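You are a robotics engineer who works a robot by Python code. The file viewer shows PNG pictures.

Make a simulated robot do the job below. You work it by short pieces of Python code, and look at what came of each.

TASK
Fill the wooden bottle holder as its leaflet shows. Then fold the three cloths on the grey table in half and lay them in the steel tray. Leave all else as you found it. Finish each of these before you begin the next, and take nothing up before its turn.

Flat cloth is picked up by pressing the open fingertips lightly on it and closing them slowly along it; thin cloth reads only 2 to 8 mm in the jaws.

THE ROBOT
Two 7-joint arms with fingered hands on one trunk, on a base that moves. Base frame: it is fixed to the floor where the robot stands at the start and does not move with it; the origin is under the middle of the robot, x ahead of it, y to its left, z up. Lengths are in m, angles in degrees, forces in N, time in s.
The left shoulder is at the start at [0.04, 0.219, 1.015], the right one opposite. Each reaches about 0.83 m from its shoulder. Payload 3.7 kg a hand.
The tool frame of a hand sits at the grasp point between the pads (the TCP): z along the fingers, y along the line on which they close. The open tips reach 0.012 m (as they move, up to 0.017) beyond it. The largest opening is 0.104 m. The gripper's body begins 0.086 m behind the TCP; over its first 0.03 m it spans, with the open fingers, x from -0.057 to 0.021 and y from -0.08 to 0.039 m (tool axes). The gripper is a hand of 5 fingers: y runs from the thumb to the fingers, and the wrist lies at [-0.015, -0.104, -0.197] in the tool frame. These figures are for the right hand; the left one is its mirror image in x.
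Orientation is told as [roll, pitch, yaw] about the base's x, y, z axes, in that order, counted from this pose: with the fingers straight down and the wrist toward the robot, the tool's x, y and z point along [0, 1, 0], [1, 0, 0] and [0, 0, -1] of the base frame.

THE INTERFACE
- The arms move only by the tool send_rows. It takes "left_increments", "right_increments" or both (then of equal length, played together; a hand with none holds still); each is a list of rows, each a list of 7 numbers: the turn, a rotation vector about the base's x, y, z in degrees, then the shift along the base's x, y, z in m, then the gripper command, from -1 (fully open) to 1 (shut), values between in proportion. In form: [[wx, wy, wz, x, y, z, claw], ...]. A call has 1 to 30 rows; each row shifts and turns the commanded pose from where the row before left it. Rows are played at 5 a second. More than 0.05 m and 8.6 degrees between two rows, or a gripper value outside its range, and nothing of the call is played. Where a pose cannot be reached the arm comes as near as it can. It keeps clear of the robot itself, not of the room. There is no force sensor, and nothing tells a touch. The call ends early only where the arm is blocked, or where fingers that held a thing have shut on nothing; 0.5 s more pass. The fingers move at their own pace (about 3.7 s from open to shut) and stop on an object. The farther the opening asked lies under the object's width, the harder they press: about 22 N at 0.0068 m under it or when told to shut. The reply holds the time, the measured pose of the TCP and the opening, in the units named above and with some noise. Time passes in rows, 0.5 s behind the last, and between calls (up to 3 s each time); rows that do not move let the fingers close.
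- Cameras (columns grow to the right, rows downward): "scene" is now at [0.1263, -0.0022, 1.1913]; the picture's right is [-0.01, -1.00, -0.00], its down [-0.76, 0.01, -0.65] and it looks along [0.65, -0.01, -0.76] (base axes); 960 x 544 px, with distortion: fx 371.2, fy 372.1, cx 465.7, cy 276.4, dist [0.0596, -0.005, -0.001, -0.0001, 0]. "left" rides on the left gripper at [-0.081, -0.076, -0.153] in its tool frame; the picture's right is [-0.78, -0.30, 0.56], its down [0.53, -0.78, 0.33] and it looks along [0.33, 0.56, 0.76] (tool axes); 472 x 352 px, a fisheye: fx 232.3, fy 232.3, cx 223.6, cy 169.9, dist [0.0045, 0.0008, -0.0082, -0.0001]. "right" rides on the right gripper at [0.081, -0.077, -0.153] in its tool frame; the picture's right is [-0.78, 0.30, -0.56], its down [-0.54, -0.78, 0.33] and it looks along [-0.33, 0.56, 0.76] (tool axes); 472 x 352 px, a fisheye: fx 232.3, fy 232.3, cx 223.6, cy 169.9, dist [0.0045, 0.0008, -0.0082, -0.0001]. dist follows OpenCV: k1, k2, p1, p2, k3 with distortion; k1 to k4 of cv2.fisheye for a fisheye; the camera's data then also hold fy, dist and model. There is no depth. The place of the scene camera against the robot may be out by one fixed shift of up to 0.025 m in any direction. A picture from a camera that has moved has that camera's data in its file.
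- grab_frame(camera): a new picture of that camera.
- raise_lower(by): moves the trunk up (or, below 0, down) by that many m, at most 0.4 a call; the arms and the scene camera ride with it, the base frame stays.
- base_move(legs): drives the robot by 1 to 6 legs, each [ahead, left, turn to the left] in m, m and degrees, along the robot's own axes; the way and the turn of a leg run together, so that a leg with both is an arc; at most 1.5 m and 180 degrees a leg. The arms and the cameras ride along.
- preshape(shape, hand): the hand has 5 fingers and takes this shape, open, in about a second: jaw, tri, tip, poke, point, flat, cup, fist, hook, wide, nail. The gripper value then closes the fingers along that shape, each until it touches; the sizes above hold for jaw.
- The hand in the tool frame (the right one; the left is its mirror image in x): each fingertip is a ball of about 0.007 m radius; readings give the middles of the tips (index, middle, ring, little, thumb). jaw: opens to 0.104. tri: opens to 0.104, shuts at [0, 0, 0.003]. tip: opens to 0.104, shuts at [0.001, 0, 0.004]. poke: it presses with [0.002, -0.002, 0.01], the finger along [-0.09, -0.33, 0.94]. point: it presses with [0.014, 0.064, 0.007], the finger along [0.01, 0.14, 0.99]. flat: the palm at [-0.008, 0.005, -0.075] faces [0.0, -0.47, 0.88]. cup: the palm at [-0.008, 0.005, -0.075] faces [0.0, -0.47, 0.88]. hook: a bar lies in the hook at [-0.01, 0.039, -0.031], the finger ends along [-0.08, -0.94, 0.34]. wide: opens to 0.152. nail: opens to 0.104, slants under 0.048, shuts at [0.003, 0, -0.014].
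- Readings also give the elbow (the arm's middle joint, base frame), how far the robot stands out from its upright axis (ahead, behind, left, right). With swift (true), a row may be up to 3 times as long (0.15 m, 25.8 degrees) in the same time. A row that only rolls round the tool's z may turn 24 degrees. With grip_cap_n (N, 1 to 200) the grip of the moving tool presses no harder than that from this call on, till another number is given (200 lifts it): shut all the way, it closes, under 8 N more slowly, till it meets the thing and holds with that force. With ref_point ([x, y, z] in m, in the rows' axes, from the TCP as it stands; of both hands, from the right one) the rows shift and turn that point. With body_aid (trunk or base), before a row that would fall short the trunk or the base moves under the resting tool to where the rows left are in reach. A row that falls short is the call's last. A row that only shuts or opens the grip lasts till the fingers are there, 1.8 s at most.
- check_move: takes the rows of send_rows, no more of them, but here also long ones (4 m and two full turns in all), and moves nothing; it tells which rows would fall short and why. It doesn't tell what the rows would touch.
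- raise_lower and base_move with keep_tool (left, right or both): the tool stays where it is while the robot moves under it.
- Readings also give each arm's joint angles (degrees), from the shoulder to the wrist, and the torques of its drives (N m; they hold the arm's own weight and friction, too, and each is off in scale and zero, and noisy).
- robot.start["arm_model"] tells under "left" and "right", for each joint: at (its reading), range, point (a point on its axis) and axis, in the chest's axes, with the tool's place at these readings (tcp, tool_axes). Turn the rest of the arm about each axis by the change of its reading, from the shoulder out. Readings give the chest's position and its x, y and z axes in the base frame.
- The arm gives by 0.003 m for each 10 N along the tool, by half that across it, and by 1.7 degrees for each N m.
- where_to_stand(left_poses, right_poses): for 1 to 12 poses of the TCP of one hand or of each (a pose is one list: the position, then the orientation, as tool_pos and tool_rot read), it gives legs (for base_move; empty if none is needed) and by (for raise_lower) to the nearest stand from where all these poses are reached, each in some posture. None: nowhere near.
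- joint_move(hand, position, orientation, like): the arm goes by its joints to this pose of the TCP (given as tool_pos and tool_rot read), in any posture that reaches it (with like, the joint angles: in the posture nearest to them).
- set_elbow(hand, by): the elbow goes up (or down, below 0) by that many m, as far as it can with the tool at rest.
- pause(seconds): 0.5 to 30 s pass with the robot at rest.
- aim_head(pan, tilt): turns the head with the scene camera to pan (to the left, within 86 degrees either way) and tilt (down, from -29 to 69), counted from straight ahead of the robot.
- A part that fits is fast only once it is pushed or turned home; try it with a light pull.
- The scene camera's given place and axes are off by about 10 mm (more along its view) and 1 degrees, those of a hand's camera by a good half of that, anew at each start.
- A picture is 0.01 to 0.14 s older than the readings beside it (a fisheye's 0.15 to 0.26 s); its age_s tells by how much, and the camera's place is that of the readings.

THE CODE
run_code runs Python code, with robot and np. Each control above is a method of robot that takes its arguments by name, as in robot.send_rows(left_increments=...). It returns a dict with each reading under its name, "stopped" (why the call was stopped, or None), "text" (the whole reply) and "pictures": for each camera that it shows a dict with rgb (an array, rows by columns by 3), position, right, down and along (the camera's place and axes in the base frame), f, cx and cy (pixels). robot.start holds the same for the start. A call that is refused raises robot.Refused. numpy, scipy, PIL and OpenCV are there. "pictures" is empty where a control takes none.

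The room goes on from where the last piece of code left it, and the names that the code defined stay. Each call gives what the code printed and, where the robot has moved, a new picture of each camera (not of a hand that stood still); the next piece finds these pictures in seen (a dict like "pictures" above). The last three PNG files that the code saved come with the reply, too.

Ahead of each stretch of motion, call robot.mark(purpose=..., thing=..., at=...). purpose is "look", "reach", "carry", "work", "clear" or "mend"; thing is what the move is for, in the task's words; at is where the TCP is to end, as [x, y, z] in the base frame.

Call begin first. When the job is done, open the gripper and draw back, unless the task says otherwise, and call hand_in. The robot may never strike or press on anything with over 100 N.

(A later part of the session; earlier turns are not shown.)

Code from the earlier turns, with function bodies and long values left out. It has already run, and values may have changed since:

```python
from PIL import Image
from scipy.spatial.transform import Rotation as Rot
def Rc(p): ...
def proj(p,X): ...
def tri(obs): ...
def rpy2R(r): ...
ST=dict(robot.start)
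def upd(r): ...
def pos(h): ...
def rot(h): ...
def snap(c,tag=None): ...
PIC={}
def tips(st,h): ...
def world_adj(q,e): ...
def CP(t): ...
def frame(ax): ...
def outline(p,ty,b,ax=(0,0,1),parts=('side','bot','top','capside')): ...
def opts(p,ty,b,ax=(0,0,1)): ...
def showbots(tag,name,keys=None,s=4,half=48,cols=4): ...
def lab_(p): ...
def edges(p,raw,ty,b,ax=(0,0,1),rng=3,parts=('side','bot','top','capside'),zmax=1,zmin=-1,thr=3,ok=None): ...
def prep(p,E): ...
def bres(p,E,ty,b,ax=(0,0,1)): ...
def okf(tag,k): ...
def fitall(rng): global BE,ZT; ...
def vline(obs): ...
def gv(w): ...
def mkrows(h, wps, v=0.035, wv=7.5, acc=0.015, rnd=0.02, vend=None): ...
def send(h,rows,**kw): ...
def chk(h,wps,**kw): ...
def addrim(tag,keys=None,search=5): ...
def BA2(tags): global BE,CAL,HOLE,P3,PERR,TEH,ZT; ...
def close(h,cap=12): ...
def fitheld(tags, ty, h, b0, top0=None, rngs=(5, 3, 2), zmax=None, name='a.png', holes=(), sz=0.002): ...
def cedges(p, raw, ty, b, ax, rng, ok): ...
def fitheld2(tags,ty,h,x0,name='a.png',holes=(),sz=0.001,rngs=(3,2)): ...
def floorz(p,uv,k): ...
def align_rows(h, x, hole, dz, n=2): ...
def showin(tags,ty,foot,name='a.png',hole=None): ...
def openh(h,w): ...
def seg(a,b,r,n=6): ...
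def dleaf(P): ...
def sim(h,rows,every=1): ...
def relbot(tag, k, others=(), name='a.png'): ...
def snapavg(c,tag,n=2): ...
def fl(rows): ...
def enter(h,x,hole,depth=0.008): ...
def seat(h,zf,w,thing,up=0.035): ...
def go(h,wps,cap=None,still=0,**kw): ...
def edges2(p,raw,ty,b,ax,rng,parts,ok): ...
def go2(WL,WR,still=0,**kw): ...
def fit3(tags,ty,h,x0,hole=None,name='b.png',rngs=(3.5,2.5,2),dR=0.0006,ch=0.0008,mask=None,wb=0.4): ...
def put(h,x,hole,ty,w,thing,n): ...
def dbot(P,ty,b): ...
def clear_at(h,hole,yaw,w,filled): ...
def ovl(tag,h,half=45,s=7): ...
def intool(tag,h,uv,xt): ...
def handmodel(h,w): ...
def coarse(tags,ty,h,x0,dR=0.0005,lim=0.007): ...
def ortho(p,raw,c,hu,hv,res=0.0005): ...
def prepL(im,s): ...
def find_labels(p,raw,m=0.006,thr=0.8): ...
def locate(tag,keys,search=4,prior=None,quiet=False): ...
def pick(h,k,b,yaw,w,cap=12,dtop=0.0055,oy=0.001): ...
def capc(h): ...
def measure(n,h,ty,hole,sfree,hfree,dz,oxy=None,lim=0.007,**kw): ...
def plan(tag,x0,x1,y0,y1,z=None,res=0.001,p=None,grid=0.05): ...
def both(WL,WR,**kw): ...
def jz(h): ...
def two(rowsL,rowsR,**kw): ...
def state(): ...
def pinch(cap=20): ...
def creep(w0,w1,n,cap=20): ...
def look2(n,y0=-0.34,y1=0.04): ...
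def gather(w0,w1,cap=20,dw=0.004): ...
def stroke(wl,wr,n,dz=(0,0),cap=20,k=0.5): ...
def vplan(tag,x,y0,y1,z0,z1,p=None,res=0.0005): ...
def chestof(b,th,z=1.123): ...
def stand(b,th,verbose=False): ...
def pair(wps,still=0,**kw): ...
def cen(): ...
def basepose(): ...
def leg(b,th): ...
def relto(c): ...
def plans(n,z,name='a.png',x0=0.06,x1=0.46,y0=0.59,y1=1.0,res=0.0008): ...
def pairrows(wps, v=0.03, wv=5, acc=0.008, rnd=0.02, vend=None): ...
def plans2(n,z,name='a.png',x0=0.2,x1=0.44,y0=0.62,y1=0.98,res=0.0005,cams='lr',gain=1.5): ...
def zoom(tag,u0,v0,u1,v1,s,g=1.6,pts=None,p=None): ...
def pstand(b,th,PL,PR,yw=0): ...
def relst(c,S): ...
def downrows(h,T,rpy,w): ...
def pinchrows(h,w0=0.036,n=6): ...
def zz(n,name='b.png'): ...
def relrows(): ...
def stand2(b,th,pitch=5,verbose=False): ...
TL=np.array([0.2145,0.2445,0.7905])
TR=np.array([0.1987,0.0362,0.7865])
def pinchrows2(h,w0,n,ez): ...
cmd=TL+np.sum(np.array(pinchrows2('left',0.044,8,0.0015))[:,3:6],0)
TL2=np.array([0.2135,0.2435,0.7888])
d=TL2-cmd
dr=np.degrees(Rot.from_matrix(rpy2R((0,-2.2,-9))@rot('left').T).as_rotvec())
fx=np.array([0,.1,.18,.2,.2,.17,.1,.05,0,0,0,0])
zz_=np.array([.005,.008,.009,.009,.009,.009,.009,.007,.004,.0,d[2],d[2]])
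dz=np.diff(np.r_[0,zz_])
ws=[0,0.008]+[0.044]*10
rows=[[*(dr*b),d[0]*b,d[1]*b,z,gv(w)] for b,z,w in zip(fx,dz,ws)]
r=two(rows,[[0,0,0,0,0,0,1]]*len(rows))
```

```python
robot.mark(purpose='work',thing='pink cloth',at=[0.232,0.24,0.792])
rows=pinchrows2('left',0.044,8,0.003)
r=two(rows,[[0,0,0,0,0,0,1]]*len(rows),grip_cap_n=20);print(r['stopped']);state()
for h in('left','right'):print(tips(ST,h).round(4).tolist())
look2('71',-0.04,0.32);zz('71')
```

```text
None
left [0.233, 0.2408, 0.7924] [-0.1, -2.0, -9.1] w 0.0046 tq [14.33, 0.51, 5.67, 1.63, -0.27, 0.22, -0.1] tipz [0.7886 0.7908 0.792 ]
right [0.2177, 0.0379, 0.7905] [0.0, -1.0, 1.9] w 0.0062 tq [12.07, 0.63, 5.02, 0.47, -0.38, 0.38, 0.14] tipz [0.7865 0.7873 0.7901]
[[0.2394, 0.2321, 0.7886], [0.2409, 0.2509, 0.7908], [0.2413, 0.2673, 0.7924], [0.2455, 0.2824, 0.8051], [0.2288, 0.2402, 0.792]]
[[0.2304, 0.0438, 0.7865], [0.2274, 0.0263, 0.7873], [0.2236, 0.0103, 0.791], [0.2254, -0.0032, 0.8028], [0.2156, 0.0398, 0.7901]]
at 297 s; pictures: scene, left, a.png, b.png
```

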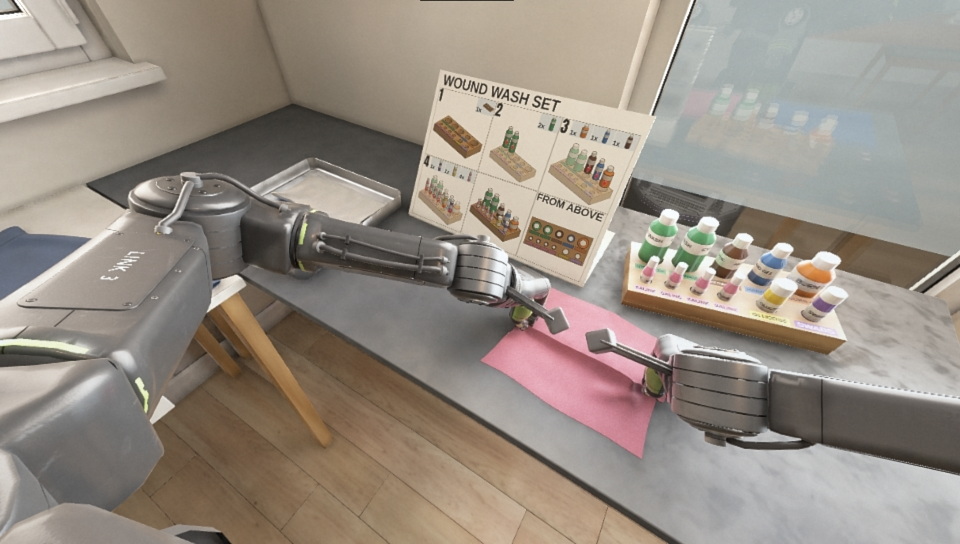

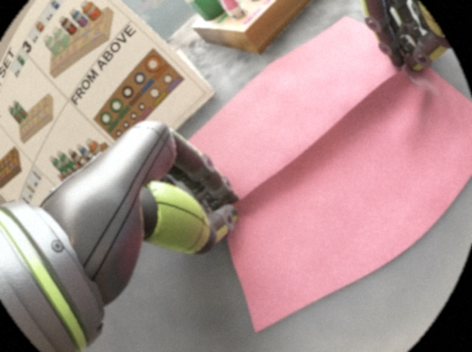

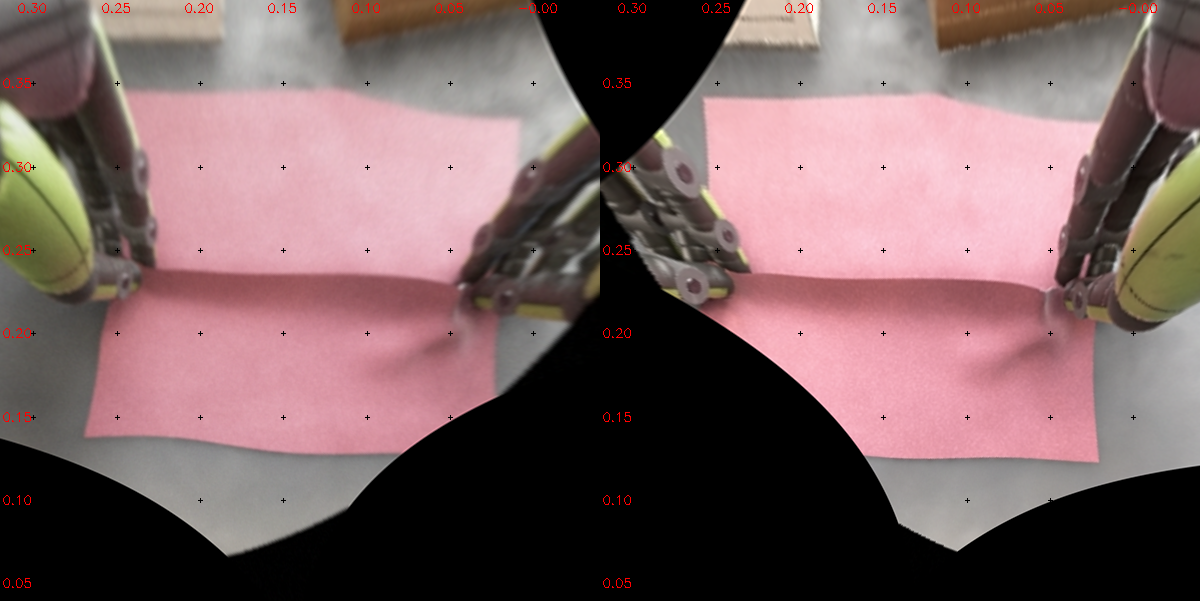

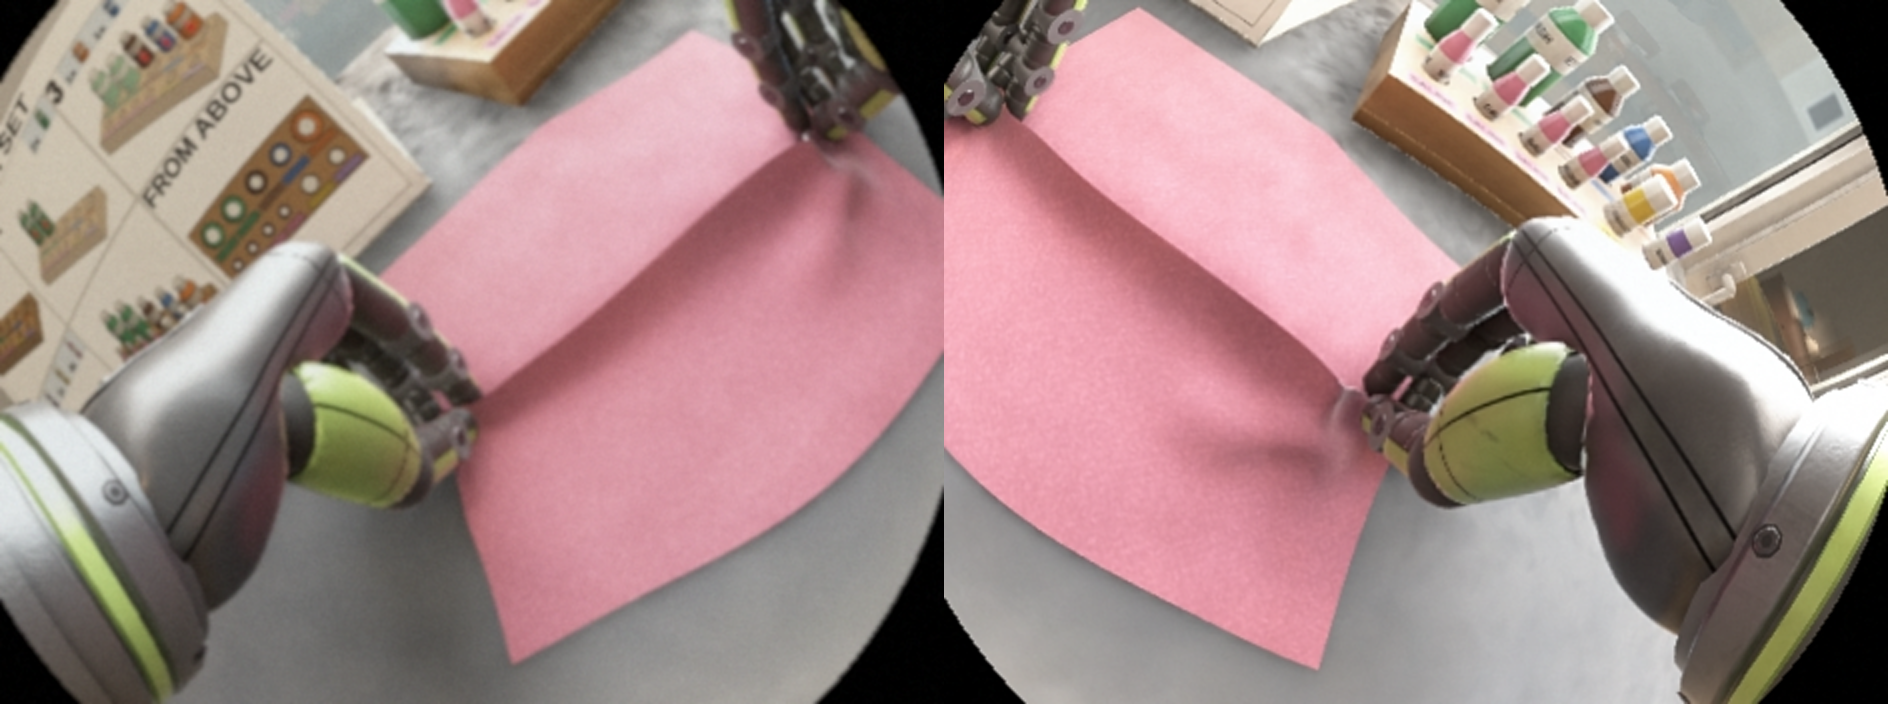

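```python
robot.mark(purpose='work',thing='pink cloth',at=[0.224,0.139,0.845])
L=[[0,0,0,-0.0003,0,z,1] for z in(0.005,0.01,0.014,0.014,0.009,0)];R=[[0,0,0,-0.0003,0,z,1] for z in(0.005,0.01,0.014,0.014,0.009,0)]
r=two(L,R);print(r['stopped']);state()
for h in('left','right'):print(tips(ST,h).round(4).tolist())
snapavg('left','72l',2);snapavg('right','72r',2);zz('72')
```

```text
None
left [0.2317, 0.24, 0.8437] [-0.1, -2.0, -9.1] w 0.0003 tq [15.22, 0.32, 6.14, 0.97, -0.54, 0.18, -0.06] tipz [0.8392 0.8405 0.8425]
right [0.2165, 0.0371, 0.8417] [-0.1, -0.9, 1.9] w 0.0062 tq [13.27, 0.54, 6.19, -0.18, -0.76, 0.21, 0.22] tipz [0.8377 0.8385 0.8413]
[[0.2387, 0.2364, 0.8392], [0.2386, 0.2502, 0.8405], [0.2368, 0.2663, 0.8437], [0.2399, 0.2819, 0.8558], [0.2281, 0.241, 0.8425]]
[[0.2292, 0.043, 0.8377], [0.2262, 0.0255, 0.8385], [0.2224, 0.0095, 0.8422], [0.2242, -0.0039, 0.8541], [0.2144, 0.039, 0.8413]]
at 298 s; pictures: scene, right, left, b.png
```

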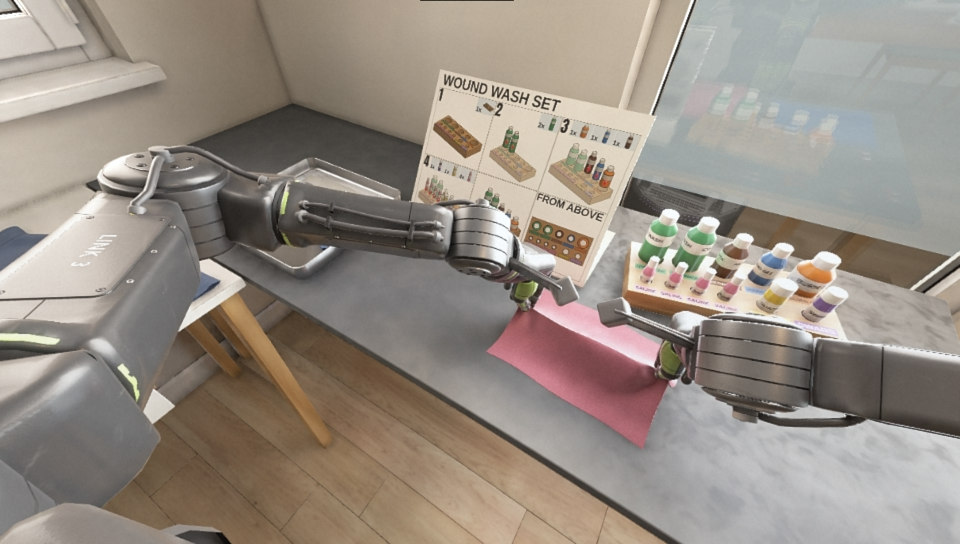

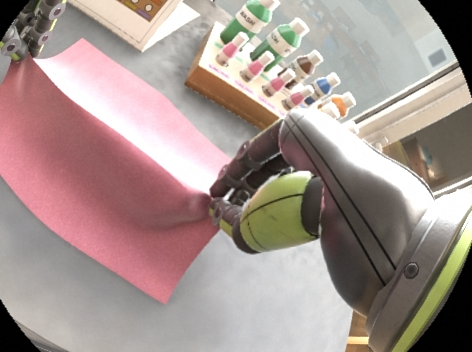

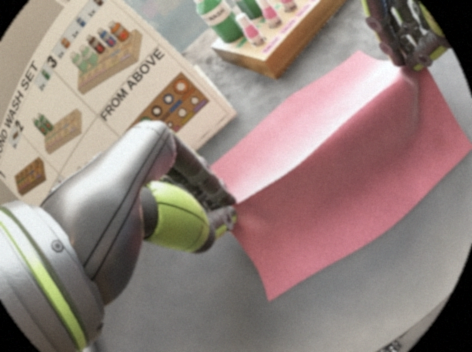

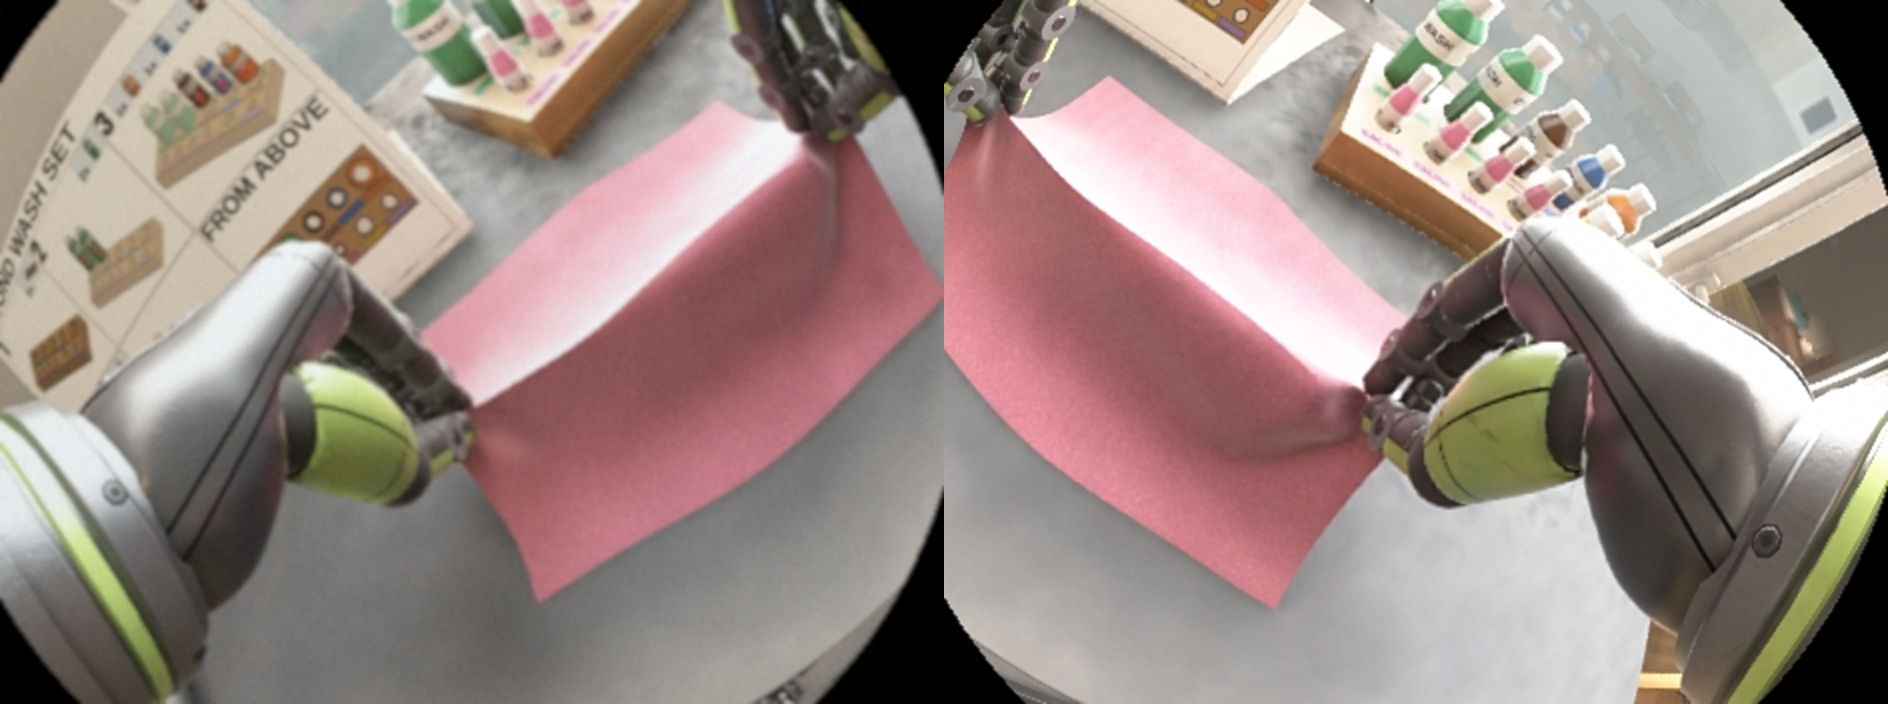

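```python
P=np.array([[-0.33,0.96,1.13],[-0.33,0.96,0.76],[-0.40,1.02,1.13],[0.06,0.8,0.78]])
good=[]
for t,p in PIC.items():
    if p.get('cam')=='scene':
        c=(P[0]-p['position'])@Rc(p)
        if c[2]>0:
            u=proj(p,P)
            if -150<u[0][0]<960 and -150<u[0][1]<544: good.append(t);print(t,u.round(0).tolist())
snapavg('scene','72s',2)
Image.fromarray(PIC['31s']['rgb']).save('a.png')
print([ (t,np.round(p['along'],2).tolist()) for t,p in PIC.items() if p.get('cam')=='scene' and p['along'][1]>0.3 and t[:2] not in('45','46','47','48','49','50','51','52','53','54')])
```

```text
[('1s', [0.6, 0.47, -0.64]), ('31s', [0.22, 0.41, -0.88]), ('55s', [0.56, 0.42, -0.72]), ('56s', [0.56, 0.42, -0.72]), ('57s', [0.56, 0.42, -0.72]), ('58s', [0.55, 0.42, -0.72]), ('59s', [0.55, 0.42, -0.72]), ('62s', [0.55, 0.42, -0.72]), ('63s', [0.47, 0.51, -0.72]), ('64s', [0.47, 0.51, -0.72]), ('65s', [0.47, 0.51, -0.72]), ('66s', [0.47, 0.51, -0.72]), ('67s', [0.58, 0.38, -0.72]), ('68s', [0.58, 0.38, -0.72]), ('69s', [0.58, 0.38, -0.72]), ('70s', [0.58, 0.38, -0.72]), ('71s', [0.58, 0.38, -0.72]), ('72s', [0.58, 0.38, -0.72])]
at 298 s; pictures: a.png
```

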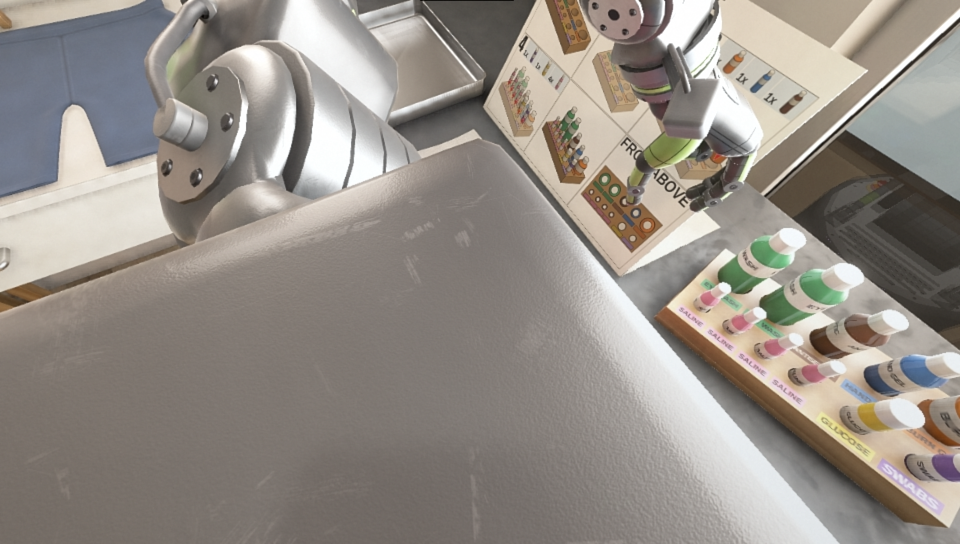

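```python
Image.fromarray(np.hstack([plan('31s',-0.7,0.2,0.5,1.3,0.76,0.0016,grid=0.1),plan('56s',-0.7,0.2,0.5,1.3,0.76,0.0016,grid=0.1),plan('56s',-0.7,0.2,0.5,1.3,0.70,0.0016,grid=0.1)])).save('a.png')
print(tri([(CP('56s'),(279,473)),(CP('63s'),(323,527))]),tri([(CP('56s'),(279,473)),(CP('67s'),(175,405))]))
print(tri([(CP('56s'),(361,338)),(CP('67s'),(245,281))]))
```

```text
(array([-0.1519,  0.7519,  0.6317]), [0.0001, 0.0001]) (array([-0.1521,  0.7695,  0.5997]), [0.0005, 0.0005])
(array([0.0585, 0.7531, 0.7635]), [0.0012, 0.0012])
at 298 s; pictures: a.png
```

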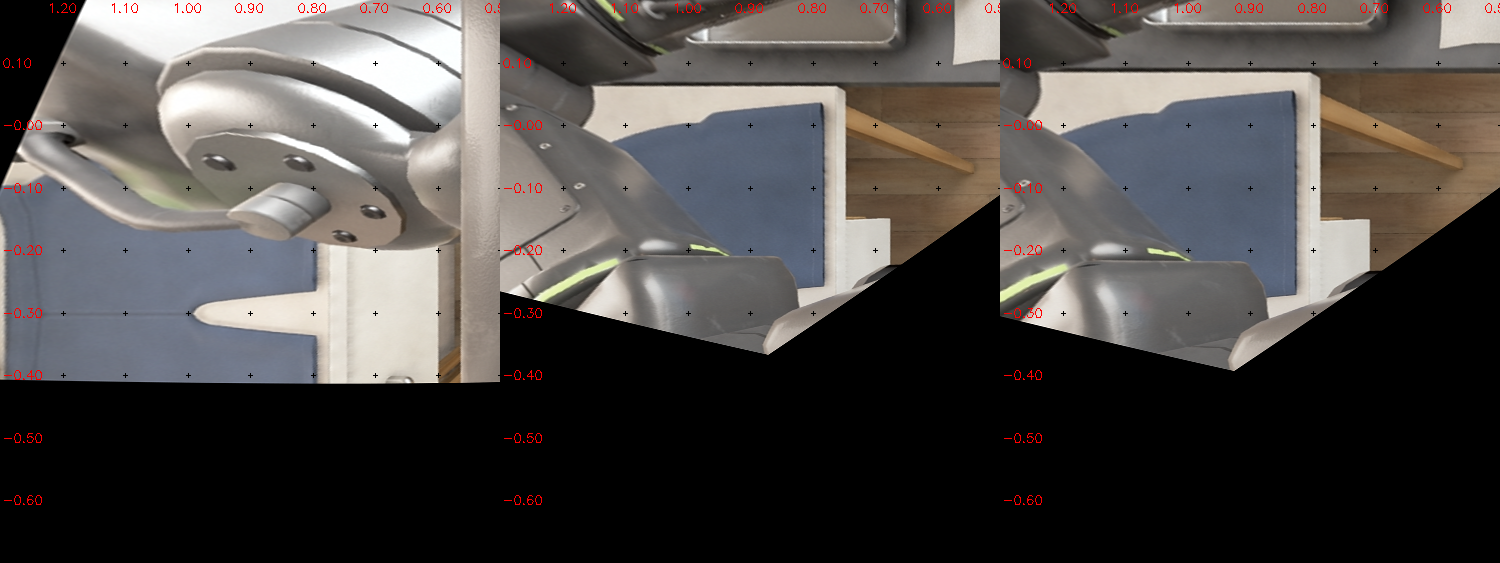

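```python
TS2=(np.array([-0.225,0.425]),25.0)
print(stand2(TS2[0],TS2[1],-2))
c0=cen();c,tn=relst([0.066,0.797,0.955],TS2)
d=pos('left')-pos('right');ang=np.degrees(np.arctan2(-d[0],d[1]));print(c0,c,tn,ang)
wps=[(c0+[-0.003,0.005,0.085],0,0),(c,tn-ang,0)]
L,R=pairrows(wps,v=0.024,acc=0.006,vend=0.006,rnd=0.03)
u=d/np.linalg.norm(d)
for i in range(3):
    L[i][3:6]=list(np.array(L[i][3:6])+u*0.0003);R[i][3:6]=list(np.array(R[i][3:6])-u*0.0003)
print(len(L));sim('left',L,5);sim('right',R,5)
print(robot.check_move(left_increments=fl(L),right_increments=fl(R))['text'][:300])
```

```text
[(31, 4, 0.064, 0.955, np.float64(0.0)), (3, 6, 0.064, 0.955, np.float64(0.0))]
[0.2241 0.1386 0.8427] [0.1328 0.3482 0.955 ] -14.228298734522383 -4.284239213258242
16
0 [0.232 0.241 0.85 ] q [ 81.  41. -95. 111.  45. -61.  63.] el [-0.03  0.52  1.08] err 0.000 hand 0.120 arm 0.304 maxx 0.289
5 [0.222 0.267 0.931] q [ 90.  47. -90. 116.  59. -65.  55.] el [-0.06  0.54  1.13] err 0.000 hand 0.168 arm 0.351 maxx 0.279
10 [0.184 0.373 0.946] q [ 91.  67. -89. 117.  73. -57.  29.] el [-0.16  0.59  1.13] err 0.000 hand 0.208 arm 0.388 maxx 0.242
15 [0.158 0.448 0.956] q [ 91.  78. -87. 113.  88. -55.   6.] el [-0.22  0.6   1.13] err 0.000 hand 0.236 arm 0.414 maxx 0.215
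0 [0.216 0.037 0.848] q [  88.   36. -106.  122. -138.   84.  -77.] el [ 0.13 -0.27  1.11] err 0.000 hand 0.188 arm 0.352 maxx 0.274
5 [0.203 0.062 0.929] q [  97.   31.  -98.  124. -125.   92.  -77.] el [ 0.14 -0.24  1.16] err 0.000 hand 0.214 arm 0.391 maxx 0.260
10 [0.147 0.171 0.944] q [  97.    7.  -94.  113. -118.  104.  -62.] el [ 0.15 -0.11  1.16] err 0.000 hand 0.240 arm 0.409 maxx 0.205
15 [0.108 0.249 0.954] q [  97.  -10.  -91.   98. -114.  109.  -57.] el [ 0.12 -0.02  1.17] err 0.000 hand 0.279 arm 0.390 maxx 0.166
every row is in reach
left fingertips at the last pose, as now bent (base frame): [[0.164, 0.444, 0.951], [0.166, 0.457, 0.953], [0.166, 0.474, 0.955], [0.172, 0.487, 0.968], [0.154, 0.45, 0.954]]
right fingertips at the last pose, as now bent (base frame): [[0.121, 0.252, 0.949], [0.115, 0.236, 0.9
at 298 s; pictures: scene
```

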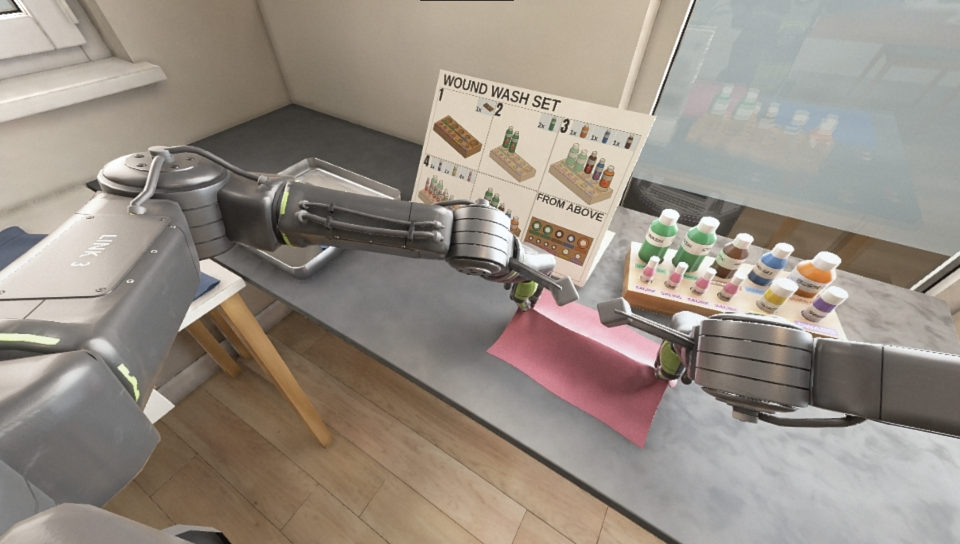

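```python
robot.mark(purpose='carry',thing='pink cloth',at=[0.236,0.797,0.813])
r=two(L,R);print(r['stopped']);state()
snapavg('left','73l',1);snapavg('right','73r',1);snapavg('scene','73s',3);snapavg('left','73l',2);snapavg('right','73r',2);zz('73')
```

```text
None
left [0.1575, 0.4491, 0.9555] [0.2, -2.1, -19.0] w 0.0003 tq [9.65, 0.36, 7.67, 0.4, -0.02, 0.5, -0.08] tipz [0.951  0.9523 0.9543]
right [0.1074, 0.2496, 0.9532] [-0.1, -0.9, -8.2] w 0.0062 tq [13.07, 2.03, 6.37, -1.52, -0.59, 0.4, 0.19] tipz [0.9492 0.95   0.9528]
at 302 s; pictures: scene, right, left, b.png
```

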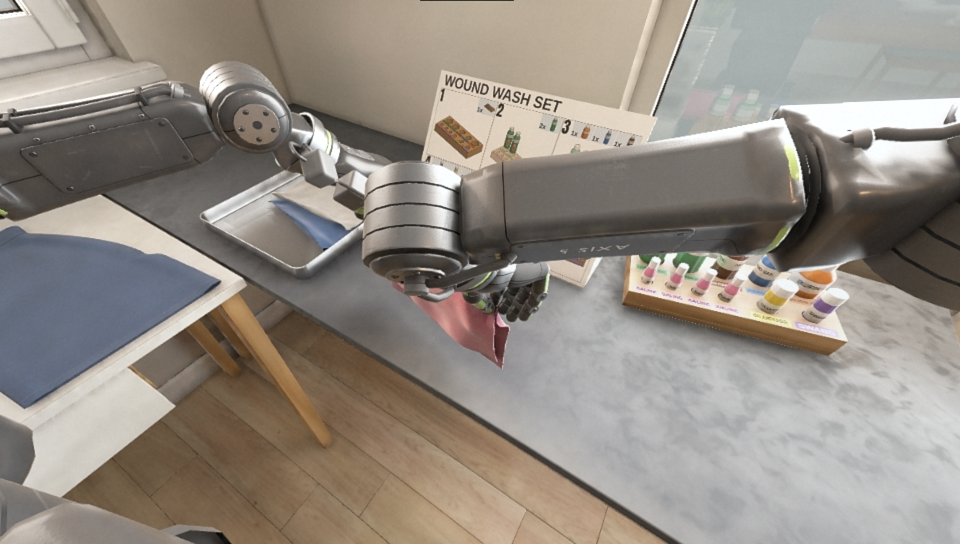

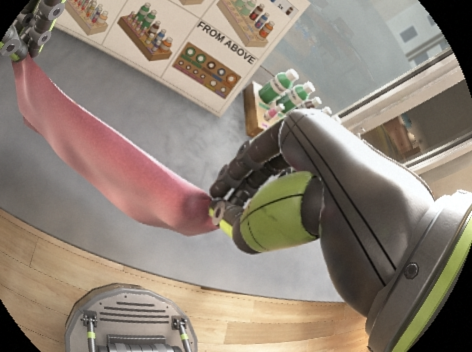

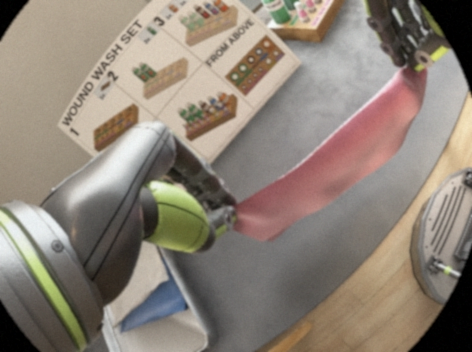

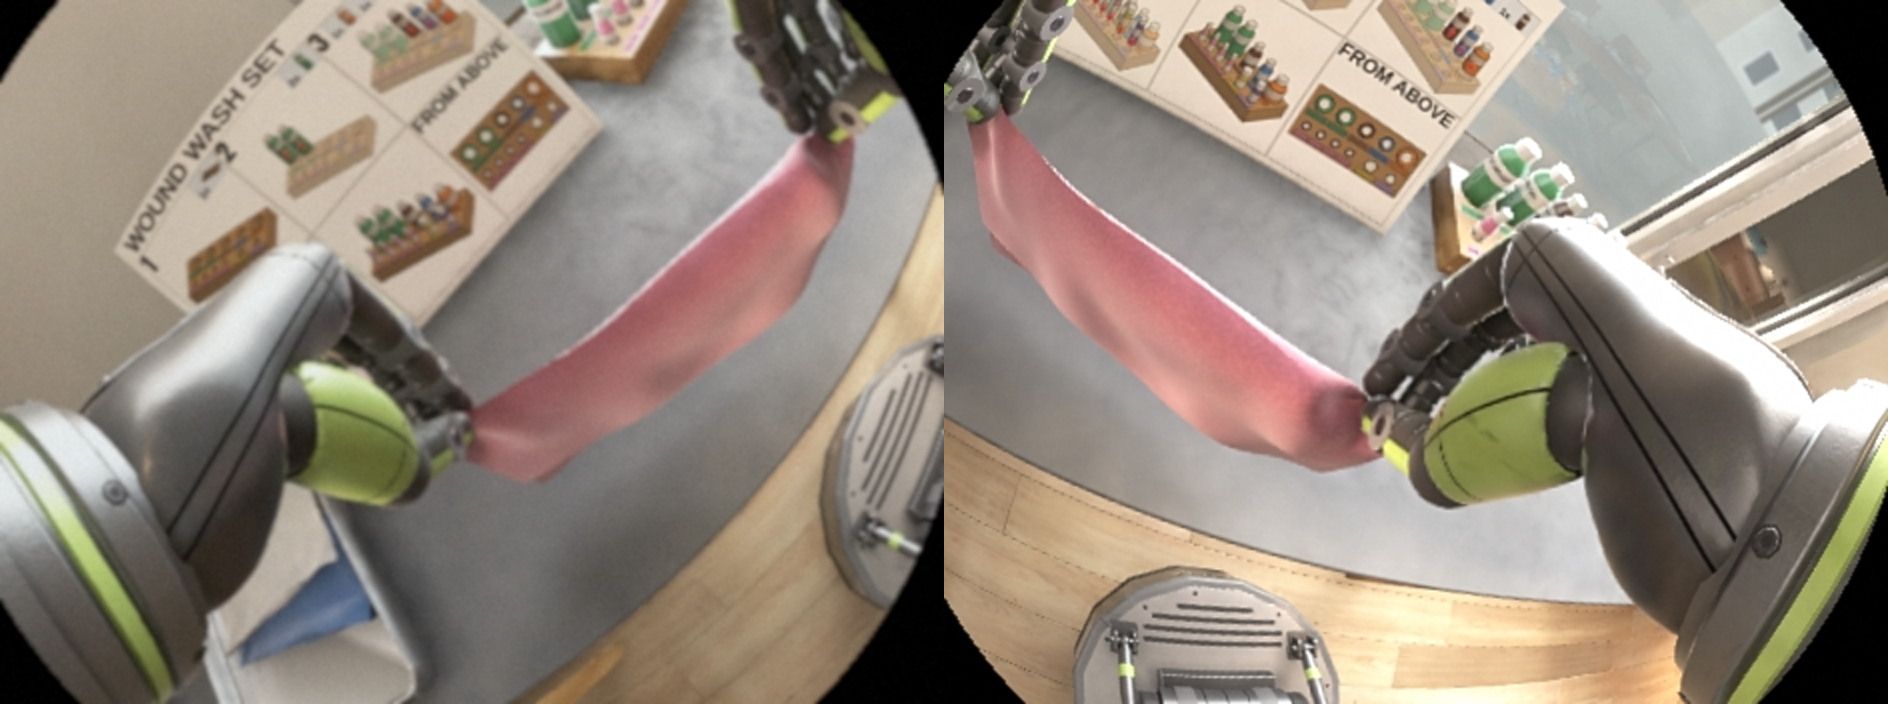

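```python
r=upd(robot.base_move(legs=[leg(*TS2)]));print(r['stopped']);state();print(basepose())
snap('left');snap('right')
snapavg('scene','74s',3);snapavg('left','74l',3);snapavg('right','74r',3);zz('74')
Image.fromarray(np.hstack([zoom('73s',450,280,550,380,7,g=1.2),zoom('74s',450,280,550,380,7,g=1.2)])).save('a.png')
plans2('74',0.81,'c.png',x0=0.0,x1=0.44,y0=0.6,y1=1.0,res=0.0007,cams='slr',gain=1.2)
```

```text
None
left [0.0671, 0.9, 0.9551] [-0.1, -2.0, -4.7] w 0.0 tq [10.69, 0.27, 7.33, 0.22, -0.1, 0.31, -0.07] tipz [0.9506 0.9519 0.9539]
right [0.0669, 0.6946, 0.9531] [-0.2, -0.9, 6.0] w 0.0062 tq [12.9, 2.25, 6.41, -1.6, -0.62, 0.52, 0.28] tipz [0.9491 0.9499 0.9527]
(array([-0.2255,  0.4268]), np.float64(24.917204197572705))
at 305 s; pictures: scene, right, left, b.png, a.png, c.png
```

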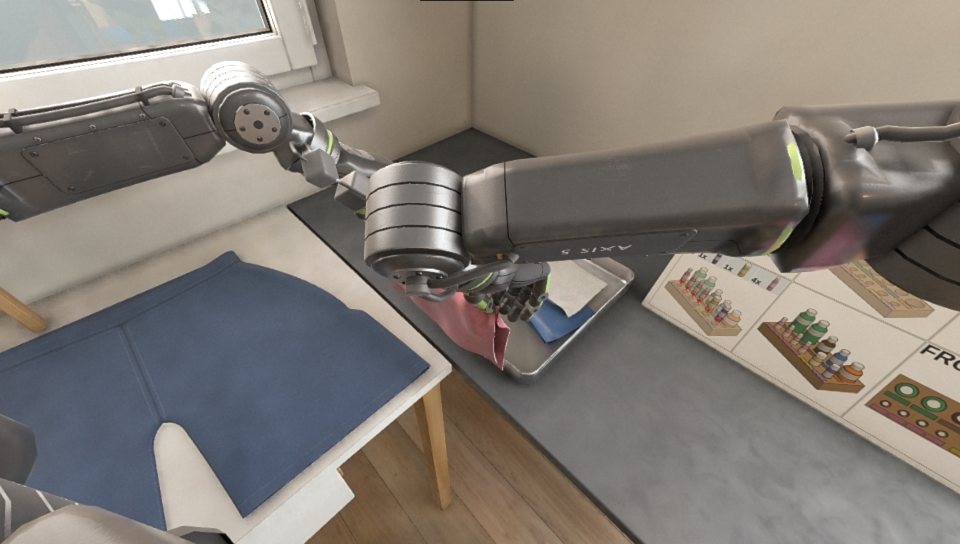

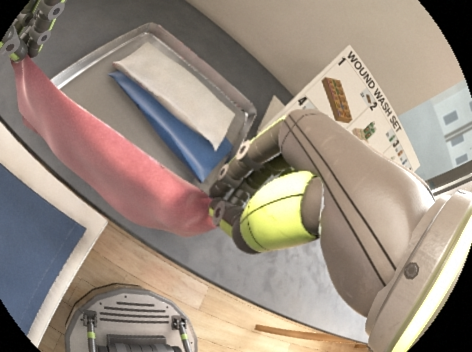

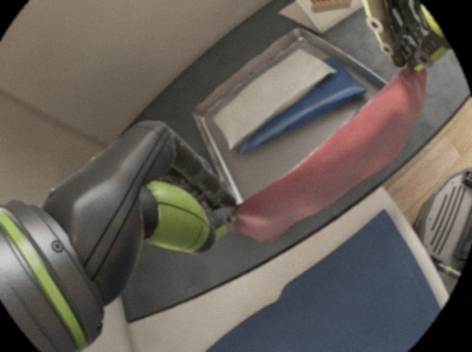

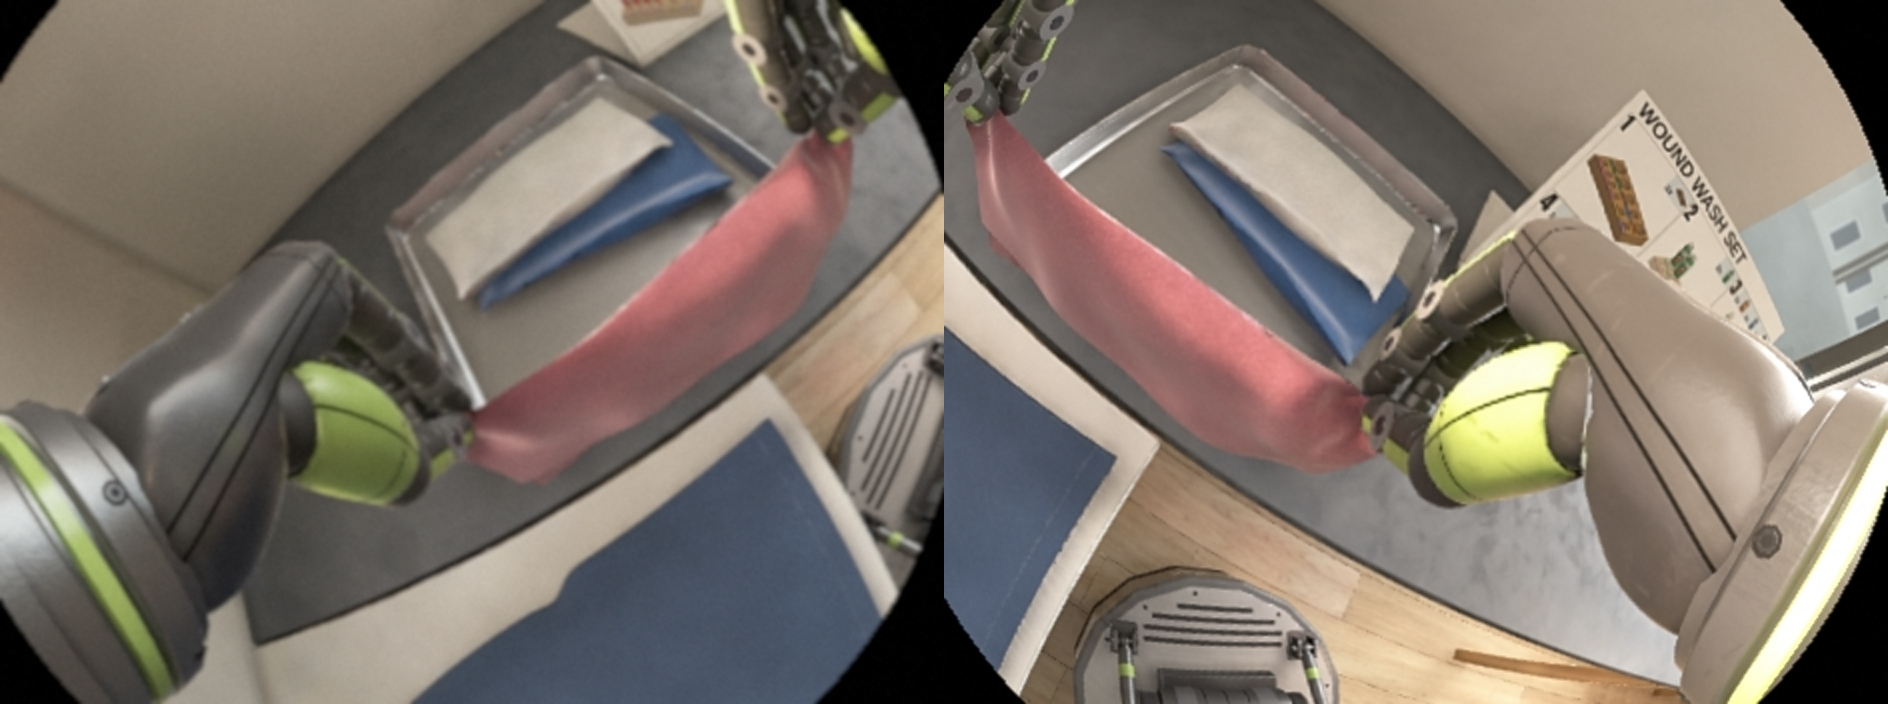

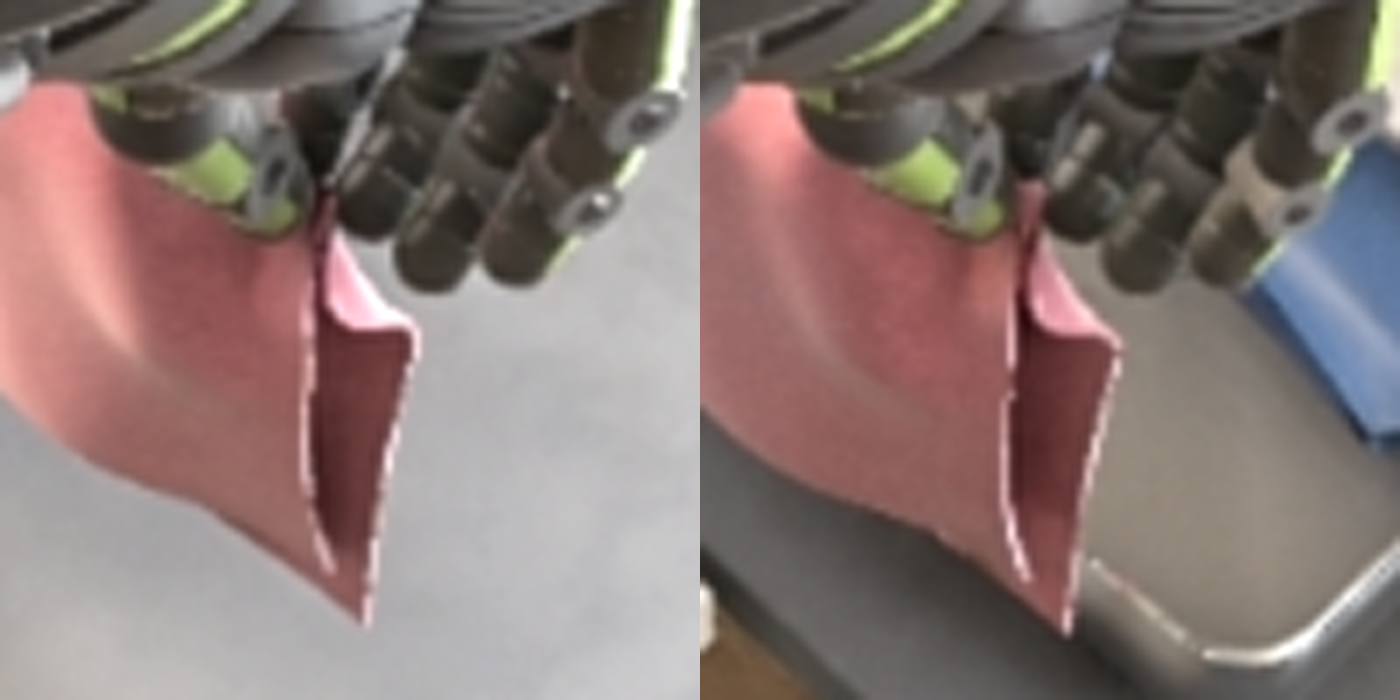

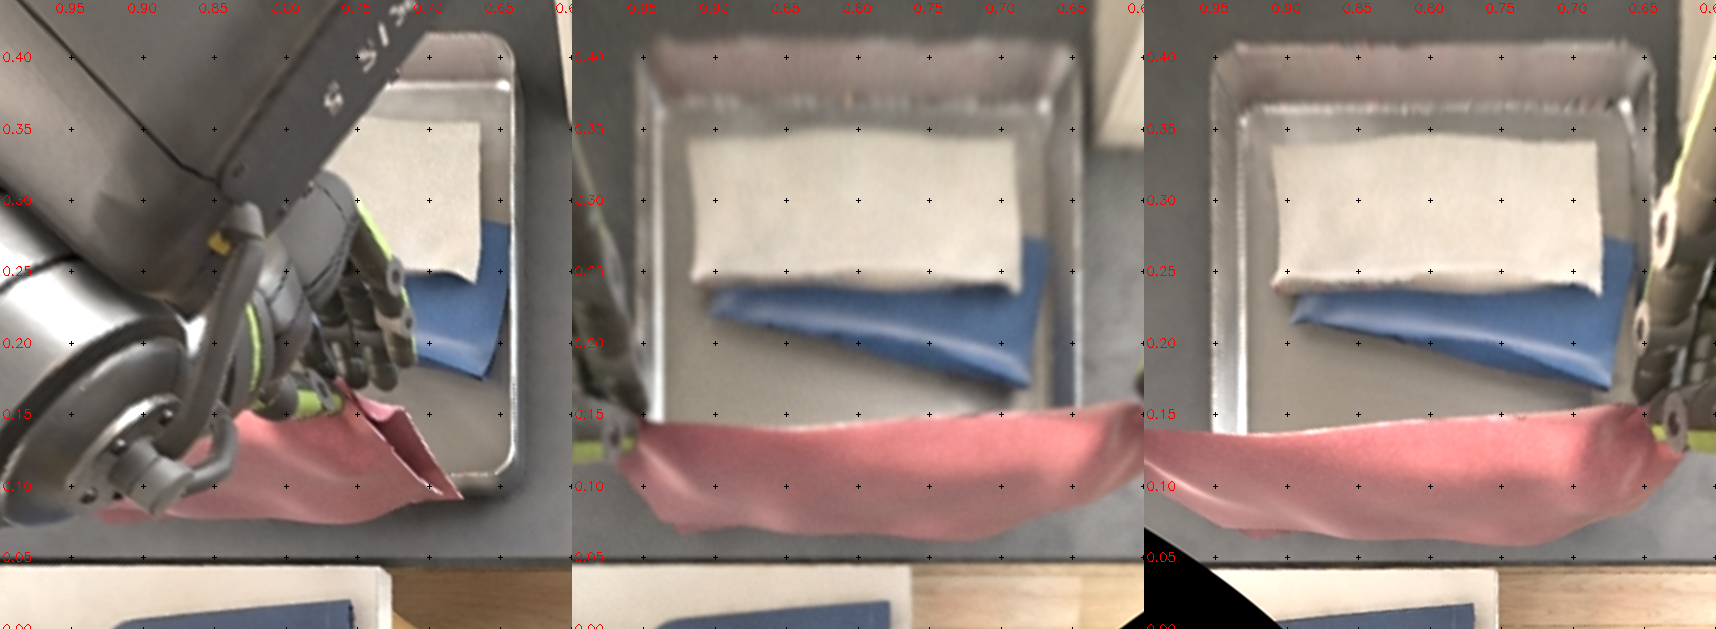

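```python
wps=[([0.064,0.798,0.912],0,0),([0.135,0.798,0.893],0,1),([0.185,0.798,0.856],0,3),([0.219,0.798,0.832],0,4),([0.236,0.798,0.817],0,5)]
L,R=pairrows(wps,v=0.016,acc=0.005,rnd=0.012);print(len(L));sim('left',L,4);sim('right',R,4)
t=robot.check_move(left_increments=fl(L),right_increments=fl(R))['text'];print(t[:300])
assert t.startswith('every row')
r=pair(wps,still=1,v=0.016,acc=0.005,rnd=0.012);print(r['stopped']);state()
snapavg('scene','75s',2);snapavg('left','75l',3);snapavg('right','75r',3);zz('75')
plans2('75',0.788,'c.png',x0=0.08,x1=0.42,res=0.0006,cams='slr',gain=1.2)
```

```text
18
0 [0.067 0.9   0.95 ] q [ 90.  78. -87. 113.  87. -54.   7.] el [-0.33  0.96  1.13] err 0.000 hand 0.418 arm 0.583 maxx 0.124
4 [0.081 0.901 0.909] q [ 86.  75. -90. 110.  83. -48.   8.] el [-0.32  0.96  1.12] err 0.000 hand 0.394 arm 0.555 maxx 0.138
8 [0.139 0.901 0.89 ] q [ 85.  64. -91.  99.  82. -48.   8.] el [-0.26  0.96  1.11] err 0.000 hand 0.353 arm 0.503 maxx 0.197
12 [0.189 0.901 0.854] q [ 82.  53. -92.  86.  83. -46.   5.] el [-0.2   0.95  1.1 ] err 0.000 hand 0.318 arm 0.451 maxx 0.248
16 [0.232 0.901 0.821] q [ 79.  43. -92.  71.  86. -45.  -1.] el [-0.15  0.93  1.08] err 0.000 hand 0.293 arm 0.408 maxx 0.293
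17 [0.236 0.901 0.818] q [ 79.  42. -92.  70.  87. -45.  -2.] el [-0.14  0.92  1.08] err 0.000 hand 0.291 arm 0.404 maxx 0.297
0 [0.067 0.695 0.948] q [ 101.  -11.  -96.   98. -110.  103.  -55.] el [0.14 0.44 1.19] err 0.000 hand 0.322 arm 0.339 maxx 0.125
4 [0.081 0.695 0.907] q [  98.  -10. -101.   97. -114.   99.  -54.] el [0.15 0.44 1.17] err 0.000 hand 0.291 arm 0.323 maxx 0.139
8 [0.139 0.695 0.888] q [  96.   -4. -104.   93. -117.   93.  -61.] el [0.17 0.42 1.16] err 0.000 hand 0.233 arm 0.302 maxx 0.198
12 [0.189 0.695 0.852] q [  92.   -1. -107.   86. -120.   85.  -68.] el [0.18 0.4  1.14] err 0.000 hand 0.177 arm 0.283 maxx 0.249
16 [0.232 0.695 0.819] q [  89.    0. -108.   77. -121.   77.  -75.] el [0.18 0.39 1.12] err 0.000 hand 0.130 arm 0.269 maxx 0.293
17 [0.236 0.695 0.816] q [  88.    0. -109.   77. -121.   77.  -75.] el [0.18 0.39 1.11] err 0.000 hand 0.126 arm 0.268 maxx 0.297
every row is in reach
left fingertips at the last pose, as now bent (base frame): [[0.243, 0.897, 0.813], [0.242, 0.91, 0.815], [0.238, 0.926, 0.818], [0.242, 0.941, 0.83], [0.232, 0.901, 0.817]]
right fingertips at the last pose, as now bent (base frame): [[0.248, 0.7, 0.81], [0.247, 0.683, 0.812],
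None
left [0.2366, 0.8992, 0.818] [-0.2, 2.9, -4.6] w 0.0 tq [18.48, 1.48, 6.68, 1.03, 0.01, 0.46, 0.03] tipz [0.8128 0.8143 0.8171]
right [0.2362, 0.6945, 0.8164] [0.3, 3.9, 6.0] w 0.0062 tq [16.33, -0.81, 6.41, -0.54, -0.74, 0.09, 0.23] tipz [0.8121 0.8123 0.8161]
at 310 s; pictures: scene, right, left, b.png, c.png
```

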